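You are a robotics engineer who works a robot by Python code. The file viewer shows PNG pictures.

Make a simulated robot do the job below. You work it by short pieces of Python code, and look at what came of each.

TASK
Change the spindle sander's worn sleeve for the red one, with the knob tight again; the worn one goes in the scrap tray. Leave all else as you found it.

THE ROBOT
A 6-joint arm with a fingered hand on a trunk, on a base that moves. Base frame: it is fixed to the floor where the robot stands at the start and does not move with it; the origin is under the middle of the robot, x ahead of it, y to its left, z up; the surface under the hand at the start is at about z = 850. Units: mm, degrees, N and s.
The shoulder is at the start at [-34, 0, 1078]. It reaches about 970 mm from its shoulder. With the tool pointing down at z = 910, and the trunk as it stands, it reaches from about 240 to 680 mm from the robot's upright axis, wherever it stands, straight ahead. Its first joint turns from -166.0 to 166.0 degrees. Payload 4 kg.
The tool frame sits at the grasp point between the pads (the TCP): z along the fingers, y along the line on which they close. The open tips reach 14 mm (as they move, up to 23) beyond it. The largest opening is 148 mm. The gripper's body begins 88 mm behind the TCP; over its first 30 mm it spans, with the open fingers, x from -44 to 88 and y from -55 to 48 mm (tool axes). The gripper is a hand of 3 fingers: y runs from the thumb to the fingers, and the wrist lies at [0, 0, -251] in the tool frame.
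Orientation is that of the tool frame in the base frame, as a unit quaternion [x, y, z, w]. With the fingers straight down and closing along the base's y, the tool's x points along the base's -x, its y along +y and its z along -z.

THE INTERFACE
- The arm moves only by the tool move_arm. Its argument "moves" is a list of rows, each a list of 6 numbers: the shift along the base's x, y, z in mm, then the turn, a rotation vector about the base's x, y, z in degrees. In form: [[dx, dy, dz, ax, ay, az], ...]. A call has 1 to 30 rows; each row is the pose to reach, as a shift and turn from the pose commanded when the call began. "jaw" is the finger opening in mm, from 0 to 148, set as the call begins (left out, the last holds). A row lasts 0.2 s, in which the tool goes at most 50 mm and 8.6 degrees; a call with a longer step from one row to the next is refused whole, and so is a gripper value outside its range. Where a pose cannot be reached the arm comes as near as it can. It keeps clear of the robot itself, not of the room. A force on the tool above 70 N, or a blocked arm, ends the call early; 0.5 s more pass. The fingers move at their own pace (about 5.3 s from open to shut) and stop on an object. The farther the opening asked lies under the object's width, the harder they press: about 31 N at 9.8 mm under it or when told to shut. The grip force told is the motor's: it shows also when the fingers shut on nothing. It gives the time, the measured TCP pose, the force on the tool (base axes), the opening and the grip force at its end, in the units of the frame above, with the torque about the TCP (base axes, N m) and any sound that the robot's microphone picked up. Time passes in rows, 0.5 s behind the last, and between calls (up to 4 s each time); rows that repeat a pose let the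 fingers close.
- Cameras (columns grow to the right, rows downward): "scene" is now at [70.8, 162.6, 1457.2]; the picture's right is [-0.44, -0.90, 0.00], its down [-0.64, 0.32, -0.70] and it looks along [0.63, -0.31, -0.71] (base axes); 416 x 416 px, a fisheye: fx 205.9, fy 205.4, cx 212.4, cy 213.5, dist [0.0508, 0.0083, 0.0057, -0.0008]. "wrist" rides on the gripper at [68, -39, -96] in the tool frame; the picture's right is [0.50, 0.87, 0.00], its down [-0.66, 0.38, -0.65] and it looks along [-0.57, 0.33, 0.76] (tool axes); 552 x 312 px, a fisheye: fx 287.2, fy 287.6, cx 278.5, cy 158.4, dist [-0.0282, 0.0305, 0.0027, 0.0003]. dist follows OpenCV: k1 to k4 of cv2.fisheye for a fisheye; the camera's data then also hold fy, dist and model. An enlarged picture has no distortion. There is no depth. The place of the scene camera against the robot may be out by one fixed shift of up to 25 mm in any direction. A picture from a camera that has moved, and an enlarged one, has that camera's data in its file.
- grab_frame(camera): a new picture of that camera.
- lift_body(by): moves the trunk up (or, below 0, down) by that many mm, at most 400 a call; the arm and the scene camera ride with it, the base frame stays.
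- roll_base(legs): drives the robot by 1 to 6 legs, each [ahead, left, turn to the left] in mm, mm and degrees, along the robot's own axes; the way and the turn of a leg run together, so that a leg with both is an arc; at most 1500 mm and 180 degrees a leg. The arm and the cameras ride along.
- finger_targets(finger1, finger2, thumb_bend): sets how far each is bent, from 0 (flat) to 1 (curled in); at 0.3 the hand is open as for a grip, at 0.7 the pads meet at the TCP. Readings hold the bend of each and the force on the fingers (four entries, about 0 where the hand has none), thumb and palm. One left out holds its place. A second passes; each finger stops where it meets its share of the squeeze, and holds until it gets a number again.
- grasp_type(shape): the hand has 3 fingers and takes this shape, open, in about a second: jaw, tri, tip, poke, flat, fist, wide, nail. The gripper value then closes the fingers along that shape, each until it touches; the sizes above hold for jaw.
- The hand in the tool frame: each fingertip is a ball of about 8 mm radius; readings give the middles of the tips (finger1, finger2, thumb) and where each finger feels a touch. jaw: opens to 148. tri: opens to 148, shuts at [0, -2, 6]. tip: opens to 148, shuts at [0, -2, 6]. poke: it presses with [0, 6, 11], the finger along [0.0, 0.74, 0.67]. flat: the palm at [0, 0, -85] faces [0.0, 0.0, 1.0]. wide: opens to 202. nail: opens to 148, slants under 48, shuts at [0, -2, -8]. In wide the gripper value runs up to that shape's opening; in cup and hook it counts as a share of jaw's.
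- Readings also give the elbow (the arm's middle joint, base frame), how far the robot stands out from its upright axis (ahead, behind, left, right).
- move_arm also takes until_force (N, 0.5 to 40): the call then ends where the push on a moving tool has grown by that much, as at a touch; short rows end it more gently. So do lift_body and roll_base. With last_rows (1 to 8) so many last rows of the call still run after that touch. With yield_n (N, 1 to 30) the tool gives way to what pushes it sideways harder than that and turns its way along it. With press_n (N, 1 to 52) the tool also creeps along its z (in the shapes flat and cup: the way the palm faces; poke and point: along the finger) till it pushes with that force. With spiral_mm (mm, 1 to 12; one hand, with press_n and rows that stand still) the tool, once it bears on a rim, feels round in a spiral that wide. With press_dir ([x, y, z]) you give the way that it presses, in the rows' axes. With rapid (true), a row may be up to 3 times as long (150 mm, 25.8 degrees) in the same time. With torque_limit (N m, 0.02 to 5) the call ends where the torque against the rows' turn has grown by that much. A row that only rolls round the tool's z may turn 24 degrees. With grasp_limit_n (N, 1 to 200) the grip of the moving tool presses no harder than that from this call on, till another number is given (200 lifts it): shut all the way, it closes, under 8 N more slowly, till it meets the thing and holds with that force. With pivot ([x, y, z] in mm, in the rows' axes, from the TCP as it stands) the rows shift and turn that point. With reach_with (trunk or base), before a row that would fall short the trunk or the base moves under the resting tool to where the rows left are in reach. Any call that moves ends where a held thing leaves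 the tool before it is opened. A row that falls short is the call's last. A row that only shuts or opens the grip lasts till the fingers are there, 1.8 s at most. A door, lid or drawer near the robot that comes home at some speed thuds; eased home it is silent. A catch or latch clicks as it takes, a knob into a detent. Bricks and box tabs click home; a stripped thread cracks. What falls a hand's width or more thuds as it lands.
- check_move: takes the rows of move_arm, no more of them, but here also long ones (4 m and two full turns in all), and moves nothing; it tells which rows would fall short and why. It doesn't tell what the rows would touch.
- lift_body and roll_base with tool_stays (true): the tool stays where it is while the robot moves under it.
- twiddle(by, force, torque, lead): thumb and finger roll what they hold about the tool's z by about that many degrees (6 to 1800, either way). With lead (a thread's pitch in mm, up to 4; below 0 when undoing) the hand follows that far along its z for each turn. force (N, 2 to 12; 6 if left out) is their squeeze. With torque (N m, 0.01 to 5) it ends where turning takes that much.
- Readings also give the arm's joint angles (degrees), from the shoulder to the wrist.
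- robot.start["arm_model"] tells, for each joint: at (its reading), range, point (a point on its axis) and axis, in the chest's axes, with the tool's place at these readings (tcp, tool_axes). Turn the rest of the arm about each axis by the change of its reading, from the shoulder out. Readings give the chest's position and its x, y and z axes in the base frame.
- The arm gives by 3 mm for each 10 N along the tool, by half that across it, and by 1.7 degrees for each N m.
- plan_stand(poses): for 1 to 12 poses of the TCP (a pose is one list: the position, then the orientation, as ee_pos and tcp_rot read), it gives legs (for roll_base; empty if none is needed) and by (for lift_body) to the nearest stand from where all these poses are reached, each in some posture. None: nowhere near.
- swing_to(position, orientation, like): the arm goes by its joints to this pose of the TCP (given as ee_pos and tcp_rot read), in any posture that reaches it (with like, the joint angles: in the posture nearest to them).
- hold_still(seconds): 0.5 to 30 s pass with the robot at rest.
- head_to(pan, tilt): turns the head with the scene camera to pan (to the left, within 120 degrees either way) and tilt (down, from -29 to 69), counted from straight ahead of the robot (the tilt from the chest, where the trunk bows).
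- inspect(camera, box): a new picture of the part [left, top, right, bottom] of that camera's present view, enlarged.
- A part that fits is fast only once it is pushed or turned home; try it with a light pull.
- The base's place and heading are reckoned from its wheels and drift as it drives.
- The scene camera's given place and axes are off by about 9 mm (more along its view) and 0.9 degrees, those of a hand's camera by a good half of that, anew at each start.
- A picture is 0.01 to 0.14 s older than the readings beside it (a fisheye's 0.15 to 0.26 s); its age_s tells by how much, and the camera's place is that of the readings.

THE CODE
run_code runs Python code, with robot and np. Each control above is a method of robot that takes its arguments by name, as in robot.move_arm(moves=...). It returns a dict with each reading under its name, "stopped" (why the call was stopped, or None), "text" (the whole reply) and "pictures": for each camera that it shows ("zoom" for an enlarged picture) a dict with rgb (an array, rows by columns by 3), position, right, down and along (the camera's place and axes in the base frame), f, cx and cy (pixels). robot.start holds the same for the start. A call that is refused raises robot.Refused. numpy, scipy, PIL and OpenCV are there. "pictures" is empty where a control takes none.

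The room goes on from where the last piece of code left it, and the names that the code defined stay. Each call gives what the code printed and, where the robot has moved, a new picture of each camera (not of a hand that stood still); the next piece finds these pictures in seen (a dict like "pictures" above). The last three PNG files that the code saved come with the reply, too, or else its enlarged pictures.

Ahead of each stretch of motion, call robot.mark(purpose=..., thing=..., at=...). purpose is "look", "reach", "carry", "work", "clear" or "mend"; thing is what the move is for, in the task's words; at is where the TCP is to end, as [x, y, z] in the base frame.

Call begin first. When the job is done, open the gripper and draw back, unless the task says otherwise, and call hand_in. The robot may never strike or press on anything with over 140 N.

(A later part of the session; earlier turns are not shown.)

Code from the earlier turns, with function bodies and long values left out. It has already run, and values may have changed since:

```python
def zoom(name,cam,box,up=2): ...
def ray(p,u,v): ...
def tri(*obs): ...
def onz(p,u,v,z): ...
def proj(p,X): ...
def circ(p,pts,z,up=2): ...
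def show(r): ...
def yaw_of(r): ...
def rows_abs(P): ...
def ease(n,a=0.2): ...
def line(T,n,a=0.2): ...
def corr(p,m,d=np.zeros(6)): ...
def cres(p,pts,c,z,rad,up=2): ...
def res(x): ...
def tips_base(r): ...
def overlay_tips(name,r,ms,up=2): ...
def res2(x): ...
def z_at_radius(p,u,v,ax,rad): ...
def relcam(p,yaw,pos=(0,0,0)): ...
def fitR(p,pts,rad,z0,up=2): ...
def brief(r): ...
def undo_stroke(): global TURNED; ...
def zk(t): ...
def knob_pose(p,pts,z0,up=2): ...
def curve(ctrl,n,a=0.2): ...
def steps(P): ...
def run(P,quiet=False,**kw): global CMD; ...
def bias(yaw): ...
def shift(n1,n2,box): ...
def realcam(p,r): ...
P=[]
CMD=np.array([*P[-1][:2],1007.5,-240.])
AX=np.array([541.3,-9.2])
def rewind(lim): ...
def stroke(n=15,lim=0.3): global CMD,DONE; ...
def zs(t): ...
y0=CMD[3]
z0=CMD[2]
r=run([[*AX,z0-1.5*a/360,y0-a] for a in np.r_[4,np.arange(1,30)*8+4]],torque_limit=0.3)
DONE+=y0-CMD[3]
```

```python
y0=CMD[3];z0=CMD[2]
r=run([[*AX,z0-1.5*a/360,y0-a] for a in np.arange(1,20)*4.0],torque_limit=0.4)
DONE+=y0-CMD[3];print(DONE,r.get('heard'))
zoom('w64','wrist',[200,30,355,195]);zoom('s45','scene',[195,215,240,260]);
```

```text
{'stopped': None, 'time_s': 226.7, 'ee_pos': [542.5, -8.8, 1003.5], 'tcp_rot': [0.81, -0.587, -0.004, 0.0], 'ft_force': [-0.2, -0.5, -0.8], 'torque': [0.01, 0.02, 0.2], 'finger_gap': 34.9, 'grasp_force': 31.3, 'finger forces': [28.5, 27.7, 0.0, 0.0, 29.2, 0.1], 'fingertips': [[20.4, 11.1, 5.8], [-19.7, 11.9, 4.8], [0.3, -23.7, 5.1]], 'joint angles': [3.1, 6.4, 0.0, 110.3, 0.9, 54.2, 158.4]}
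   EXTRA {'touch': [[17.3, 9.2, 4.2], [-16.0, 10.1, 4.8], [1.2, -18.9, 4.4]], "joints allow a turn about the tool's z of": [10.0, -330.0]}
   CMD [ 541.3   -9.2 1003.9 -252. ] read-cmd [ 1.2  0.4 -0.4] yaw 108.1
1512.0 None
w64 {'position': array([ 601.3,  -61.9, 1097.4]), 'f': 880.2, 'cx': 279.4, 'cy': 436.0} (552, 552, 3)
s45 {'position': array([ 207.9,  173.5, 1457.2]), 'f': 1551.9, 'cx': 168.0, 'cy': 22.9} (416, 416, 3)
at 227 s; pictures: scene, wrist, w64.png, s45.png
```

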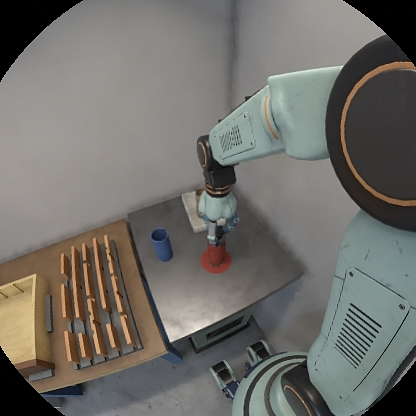

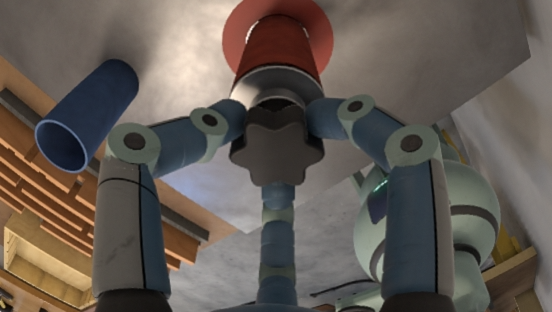

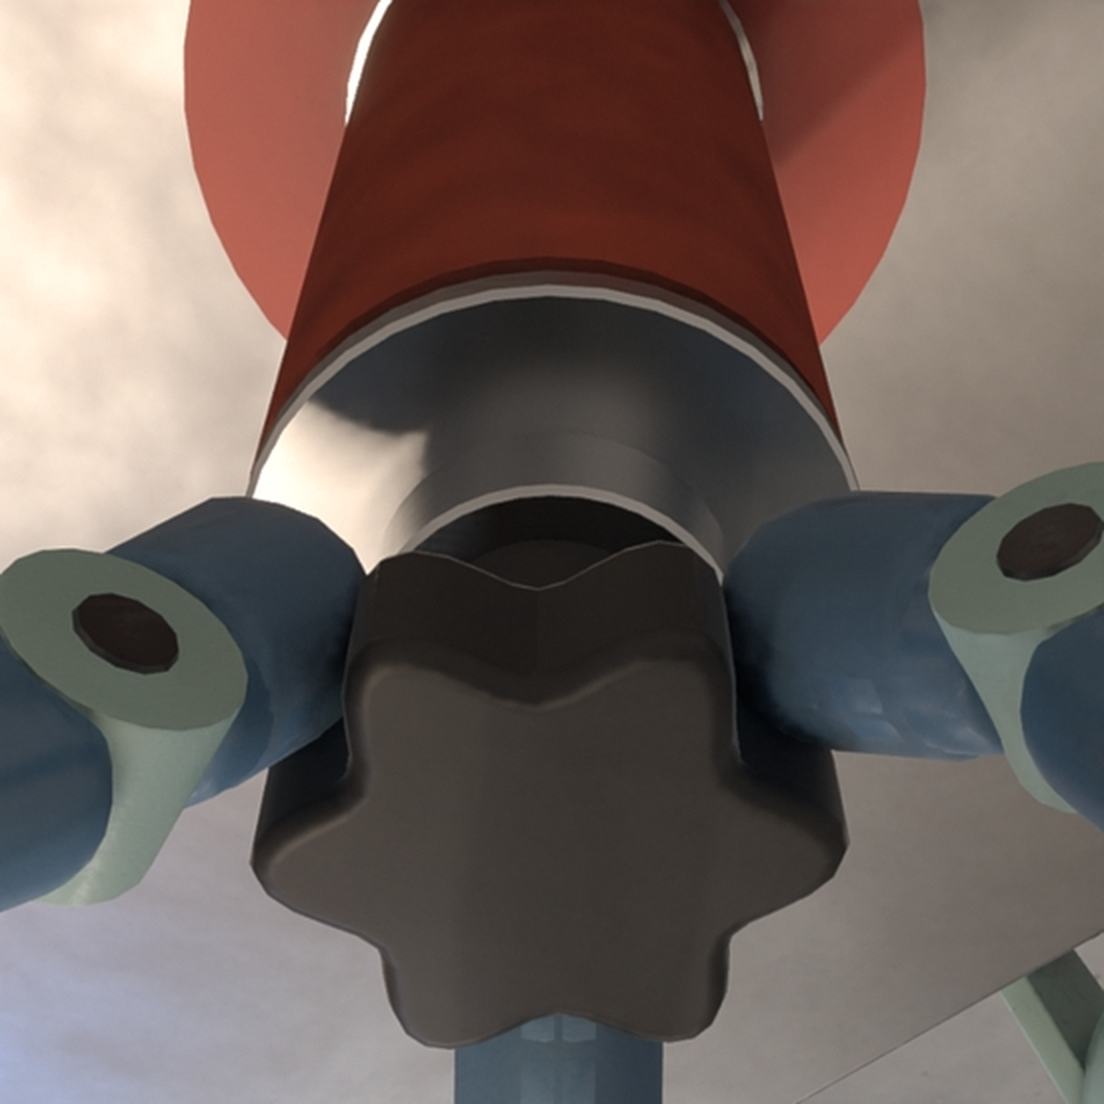

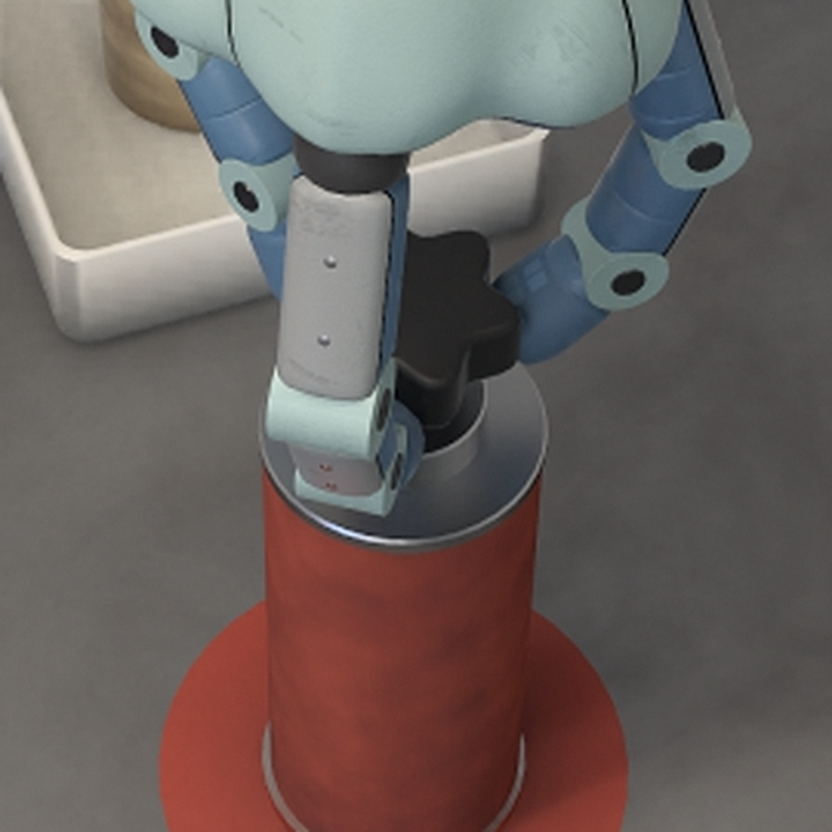

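```python
robot.mark(purpose='work',thing='knob',at=[541.5,-8.5,1004.5])
r=run([CMD.copy()],jaw=53,quiet=True);brief(r);assert r['finger_gap']>48
r=run(line([*AX,1005,CMD[3]+122],7,0.2),quiet=True);brief(r)
r=run([CMD.copy()],jaw=0,quiet=True);brief(r);assert 28<r['finger_gap']<38.5
y0=CMD[3];z0=CMD[2]
r=run([[*AX,z0-1.5*a/360,y0-a] for a in np.arange(1,21)*3.0],torque_limit=0.6)
print('turned',y0-CMD[3],r.get('heard'))
zoom('w65','wrist',[200,30,355,195]);zoom('s46','scene',[195,215,240,260]);
```

```text
None 228.3 pos [541.3, -10.4, 1003.5] F [-0.13, -0.08, -1.69] T [0.0, 0.01, 0.01] gap 55.2 [0.0, 0.0, 0.1, 0.0, 0.1, 0.1] CMD [ 541.3   -9.2 1003.9 -252. ] {}
None 230.1 pos [540.5, -9.8, 1004.6] F [-0.4, -0.3, -0.5] T [-0.02, -0.01, 0.0] gap 55.2 [0.1, 0.0, 0.0, 0.1, 0.1, 0.0] CMD [ 541.3   -9.2 1005.  -130. ] {}
None 232.0 pos [541.4, -8.9, 1003.7] F [-0.25, 0.06, 0.08] T [0.01, -0.01, 0.03] gap 33.6 [20.4, 21.1, 0.1, 0.0, 21.5, 0.0] CMD [ 541.3   -9.2 1005.  -130. ] {}
{'stopped': 'stopped in row 15: the torque grew by the amount asked; the commanded pose is now the measured one', 'time_s': 238.0, 'ee_pos': [540.7, -8.8, 1004.5], 'tcp_rot': [0.997, 0.083, -0.002, 0.004], 'ft_force': [0.2, 1.2, 0.9], 'torque': [-0.01, 0.0, 0.49], 'finger_gap': 33.8, 'grasp_force': 31.1, 'finger forces': [28.5, 31.9, 0.0, 0.0, 30.3, 0.0], 'fingertips': [[21.5, 12.8, 5.1], [-19.7, 12.0, 5.5], [0.3, -23.5, 3.9]], 'joint angles': [2.7, 6.1, 0.0, 110.5, 0.1, 54.0, 77.9]}
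   EXTRA {'touch': [[16.8, 10.1, 5.1], [-16.5, 10.1, 4.9], [-0.1, -18.5, 4.5]], "joints allow a turn about the tool's z of": [90.0, -250.0], 'stopped in row 15': 'the torque grew by the amount asked; the commanded pose is now the measured one'}
   CMD [ 540.7   -8.8 1004.5 -170.5] read-cmd [0. 0. 0.] yaw -170.5
turned 40.48121176168186 None
w65 {'position': array([ 602.8,   41.7, 1099.6]), 'f': 880.2, 'cx': 279.4, 'cy': 436.0} (552, 552, 3)
s46 {'position': array([ 207.7,  173.6, 1457.2]), 'f': 1551.9, 'cx': 168.0, 'cy': 22.9} (416, 416, 3)
at 238 s; pictures: scene, wrist, w65.png, s46.png
```

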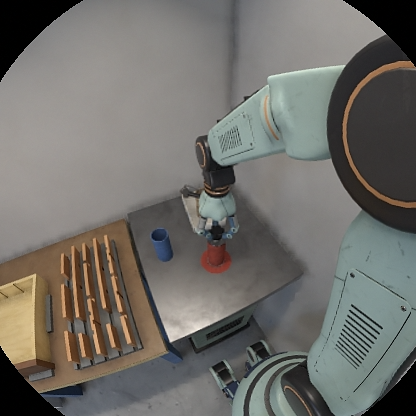

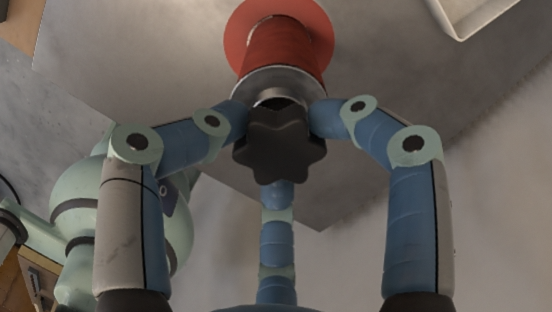

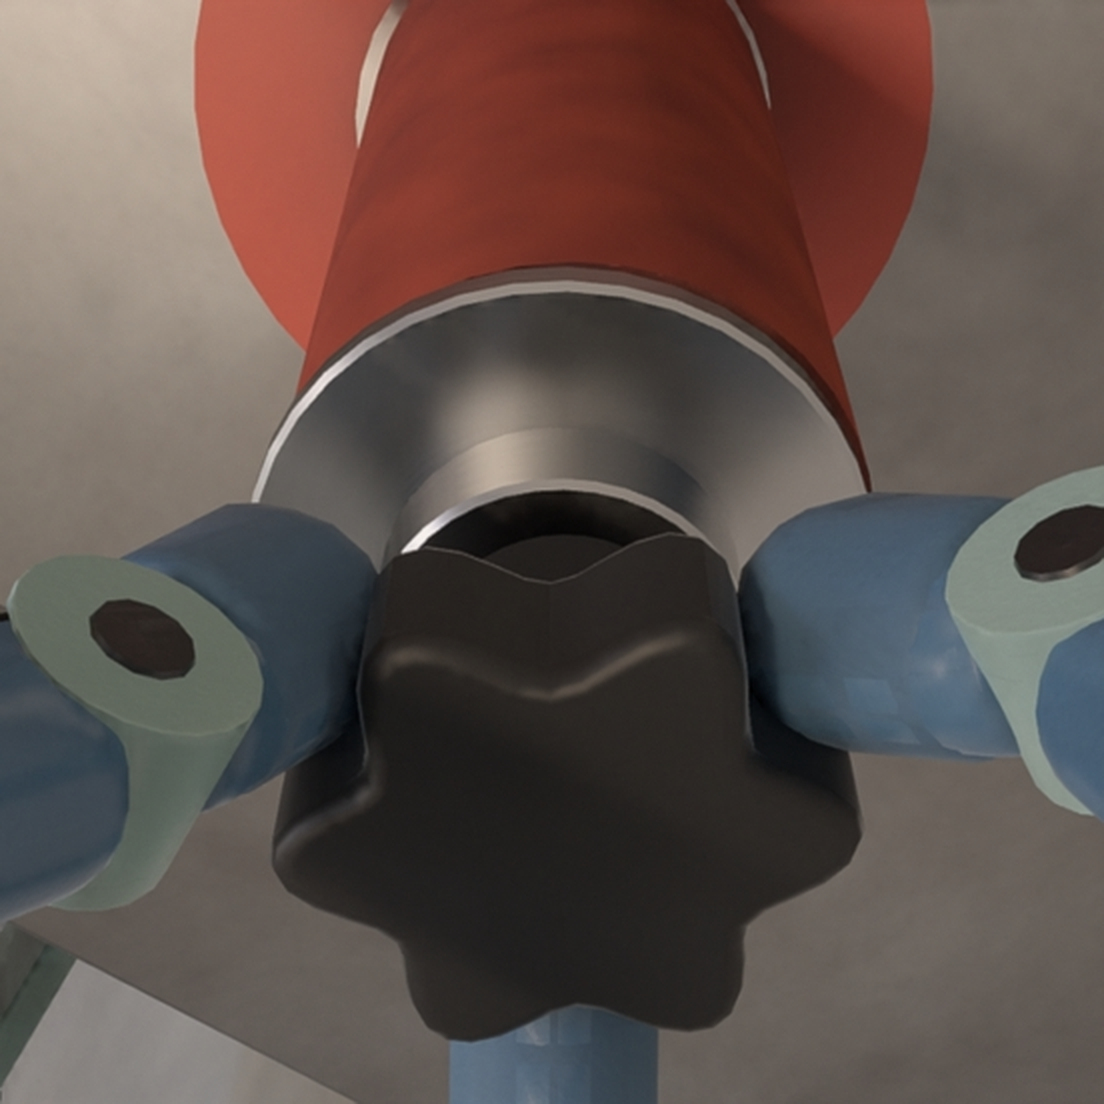

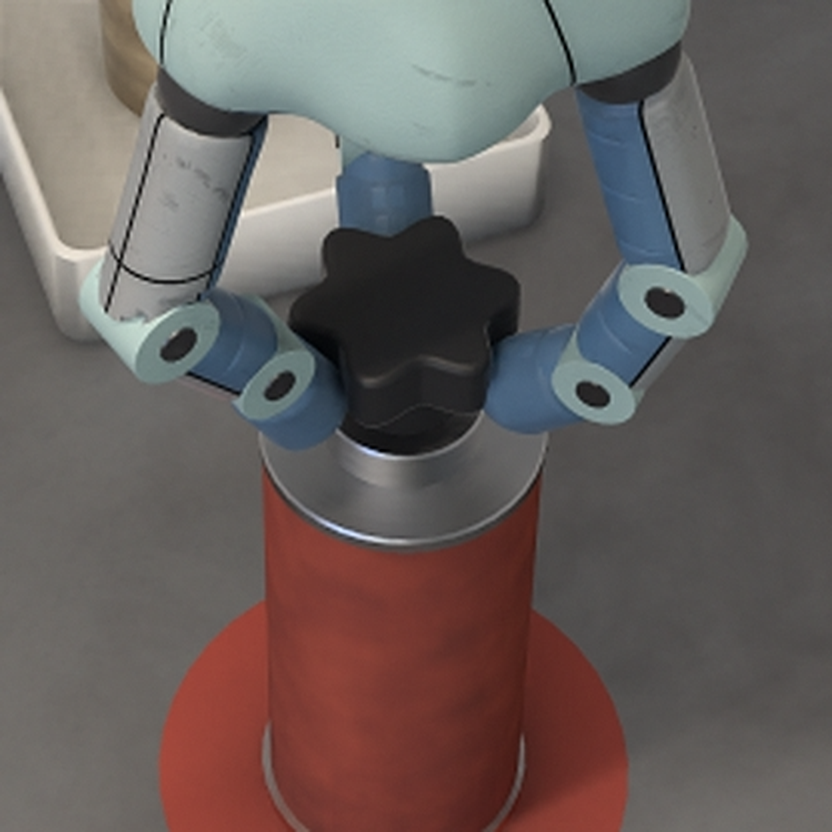

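```python
y0=CMD[3];z0=CMD[2];c=CMD[:2].copy()
robot.mark(purpose='work',thing='knob',at=[541,-8.8,1004.5])
r=run([[*c,z0,y0-a] for a in np.arange(1,10)*2.0],torque_limit=0.3)
print('turned',y0-CMD[3],r.get('heard'))
zoom('w66','wrist',[200,30,355,195]);zoom('s47','scene',[195,215,240,260]);
```

```text
{'stopped': 'stopped in row 6: the torque grew by the amount asked; the commanded pose is now the measured one', 'time_s': 240.7, 'ee_pos': [540.8, -8.6, 1004.5], 'tcp_rot': [1.0, 0.002, -0.002, 0.004], 'ft_force': [-0.1, -0.7, 0.1], 'torque': [-0.01, -0.01, 0.63], 'finger_gap': 33.8, 'grasp_force': 30.6, 'finger forces': [28.3, 31.8, 0.0, 0.0, 29.4, 0.1], 'fingertips': [[21.5, 12.8, 5.1], [-19.7, 12.0, 5.5], [0.3, -23.5, 3.9]], 'joint angles': [2.5, 6.1, 0.0, 110.5, -0.1, 54.0, 87.4]}
   EXTRA {'touch': [[17.1, 9.7, 5.0], [-15.8, 10.1, 5.2], [0.6, -17.9, 4.8]], "joints allow a turn about the tool's z of": [80.0, -260.0], 'stopped in row 6': 'the torque grew by the amount asked; the commanded pose is now the measured one'}
   CMD [ 540.8   -8.6 1004.5 -179.8] read-cmd [0. 0. 0.] yaw -179.8
turned 9.288685943220912 None
w66 {'position': array([ 608.9,   32.4, 1099.7]), 'f': 880.2, 'cx': 279.4, 'cy': 436.0} (552, 552, 3)
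s47 {'position': array([ 207.7,  173.5, 1457.2]), 'f': 1551.9, 'cx': 168.0, 'cy': 22.9} (416, 416, 3)
at 241 s; pictures: scene, wrist, w66.png, s47.png
```

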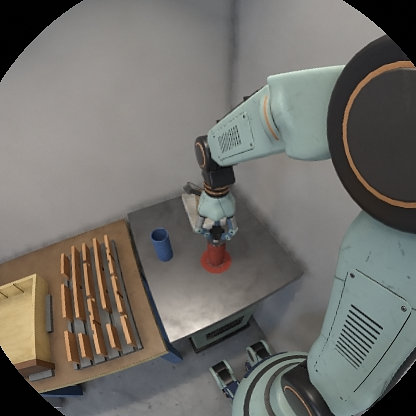

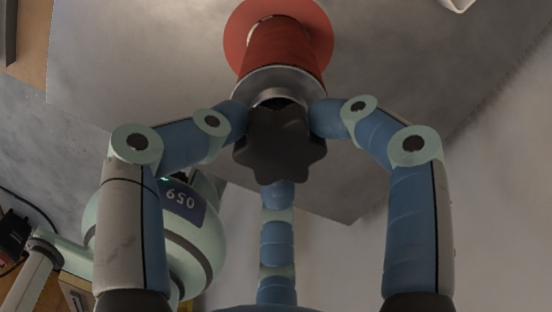

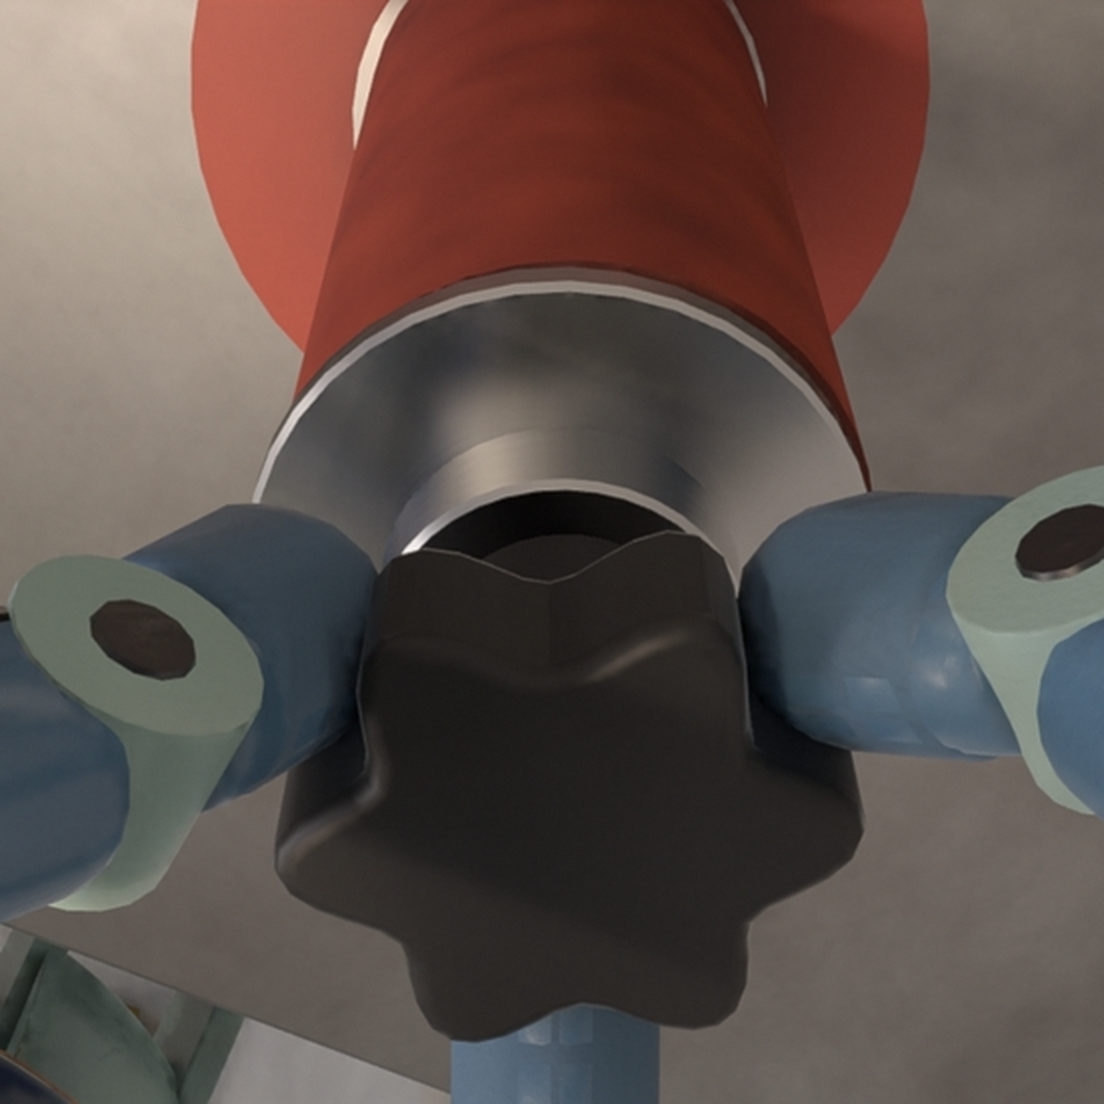

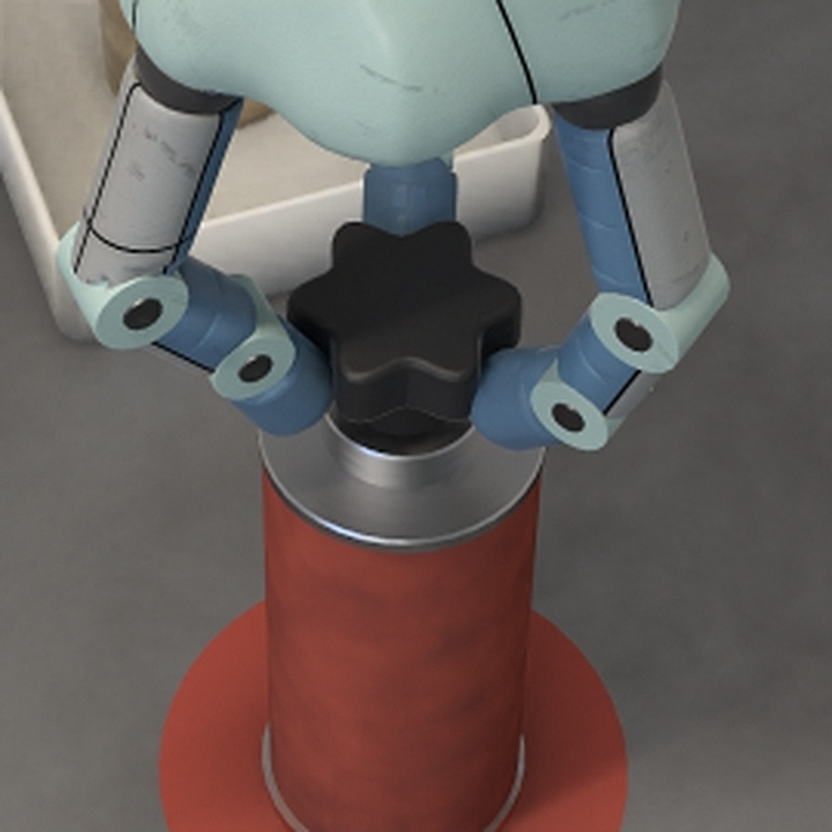

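```python
robot.mark(purpose='clear',thing='knob',at=[500,-12,1180])
r=run([CMD.copy()],jaw=60,quiet=True);brief(r);assert r['finger_gap']>50
c=CMD.copy()
r=run(curve([[c[0],c[1],1100,c[3]],[500,-12,1180,c[3]]],9,0.3),jaw=110)
zoom('s48','scene',[190,218,246,274]);zoom('s49','scene',[120,170,305,345]);zoom('w67','wrist',[190,0,290,80]);
```

```text
None 241.9 pos [540.7, -8.6, 1004.5] F [0.1, -0.11, -0.05] T [0.01, 0.02, -0.02] gap 61.6 [0.1, 0.0, 0.0, 0.1, 0.0, 0.0] CMD [ 540.8   -8.6 1004.5 -179.8] {}
{'stopped': None, 'time_s': 244.0, 'ee_pos': [500.7, -12.7, 1179.7], 'tcp_rot': [1.0, -0.009, -0.001, 0.004], 'ft_force': [1.3, 0.7, 0.1], 'torque': [-0.02, -0.04, -0.02], 'finger_gap': 107.6, 'grasp_force': 0.1, 'finger forces': [0.1, 0.0, 0.0, 0.0, 0.0, 0.1], 'fingertips': [[54.6, 31.9, 6.1], [-54.4, 32.0, 5.3], [0.6, -63.0, 6.2]], 'joint angles': [3.8, -7.4, 0.0, 97.4, 0.2, 80.6, 87.3]}
   EXTRA {"joints allow a turn about the tool's z of": [80.0, -260.0]}
   CMD [ 500.   -12.  1180.  -179.8] read-cmd [ 0.7 -0.7 -0.3] yaw 179.0
s48 {'position': array([ 207.6,  173.5, 1457.2]), 'f': 1473.3, 'cx': 166.1, 'cy': -32.7} (416, 416, 3)
s49 {'position': array([ 207.6,  173.5, 1457.2]), 'f': 383.1, 'cx': 207.4, 'cy': 103.2} (416, 416, 3)
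w67 {'position': array([ 569.9,   26.4, 1274.6]), 'f': 1362.9, 'cx': 490.4, 'cy': 905.1} (552, 552, 3)
at 244 s; pictures: scene, wrist, s48.png, s49.png, w67.png
```

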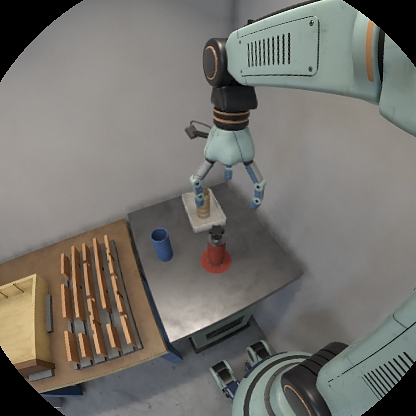

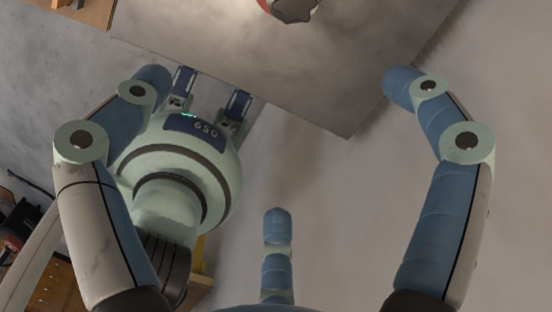

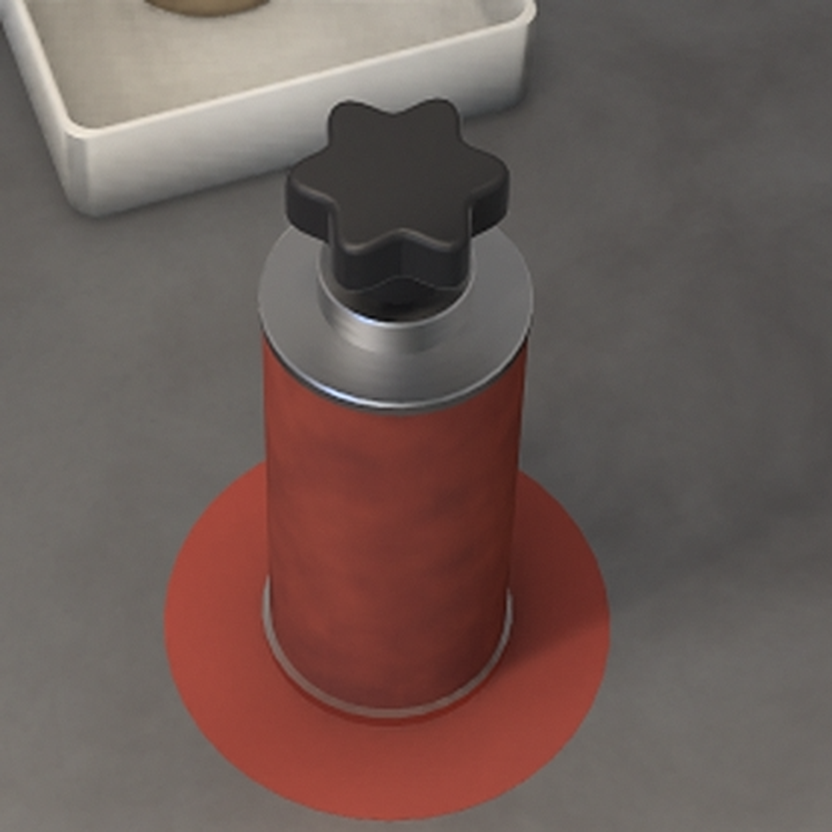

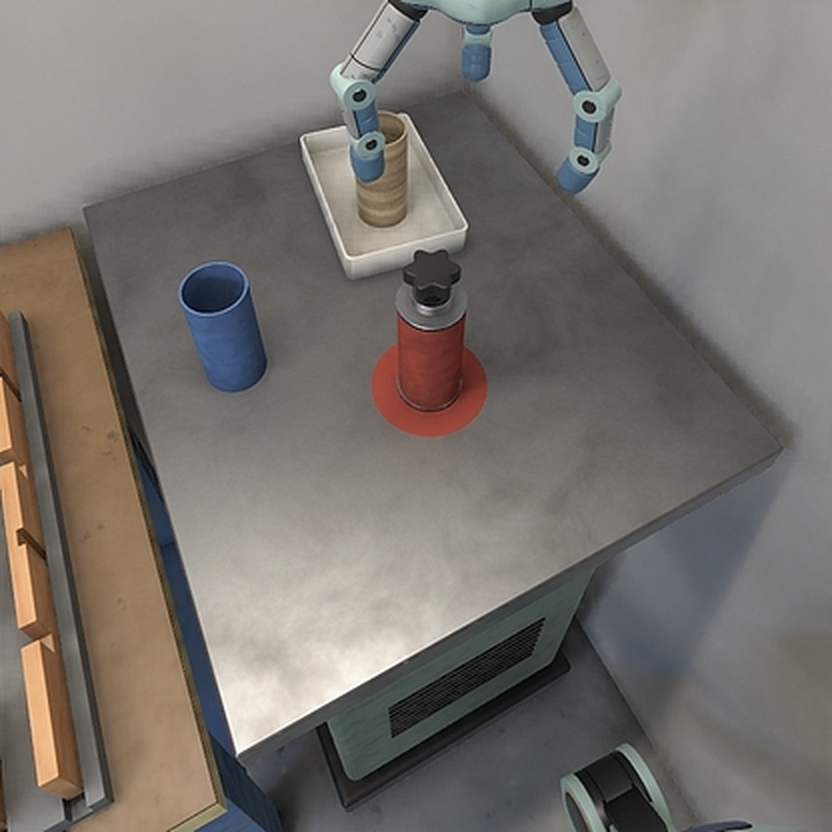

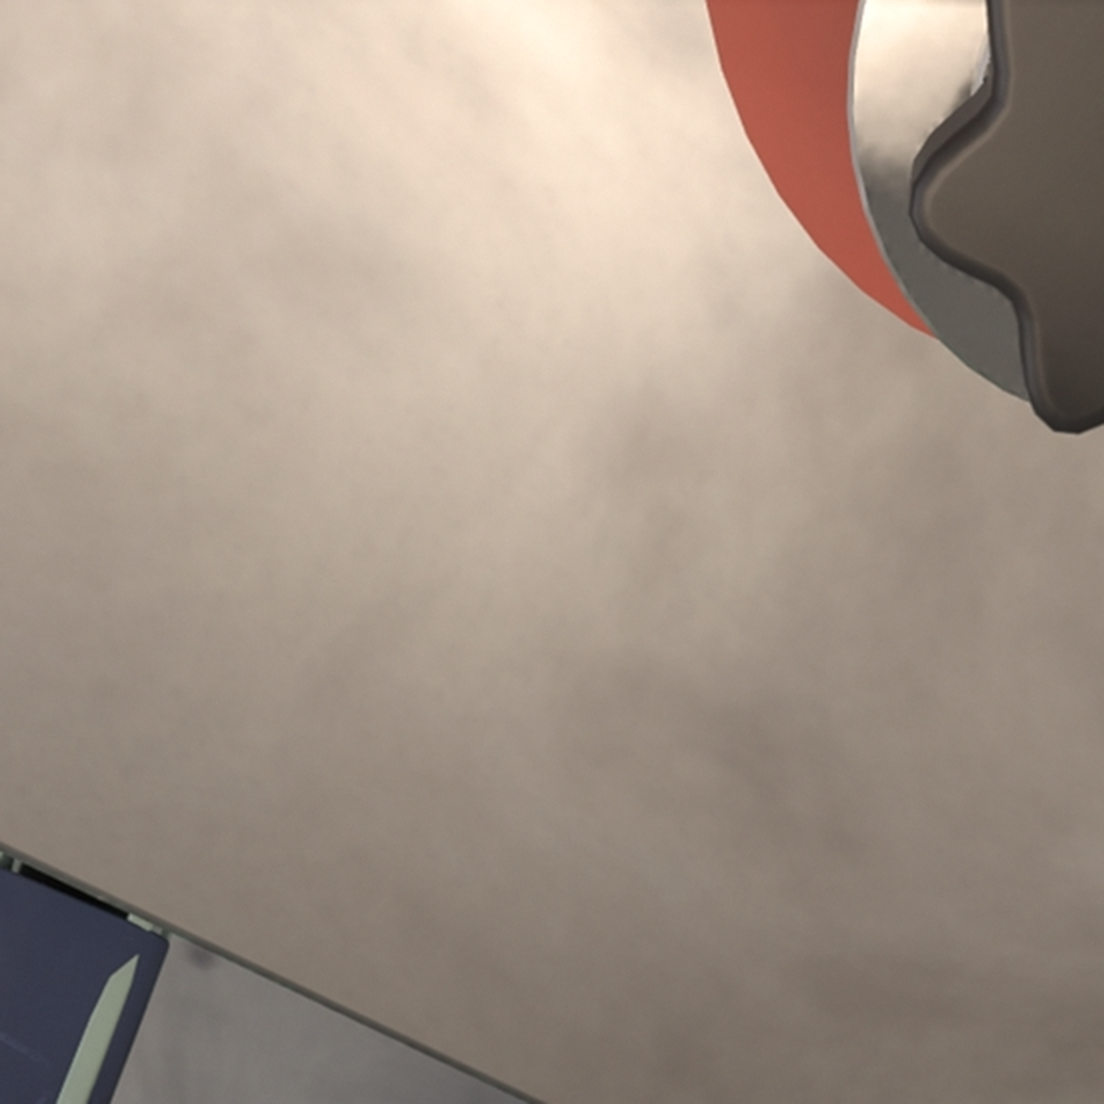

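Request:
hand_in()

```text
Handed in.
```

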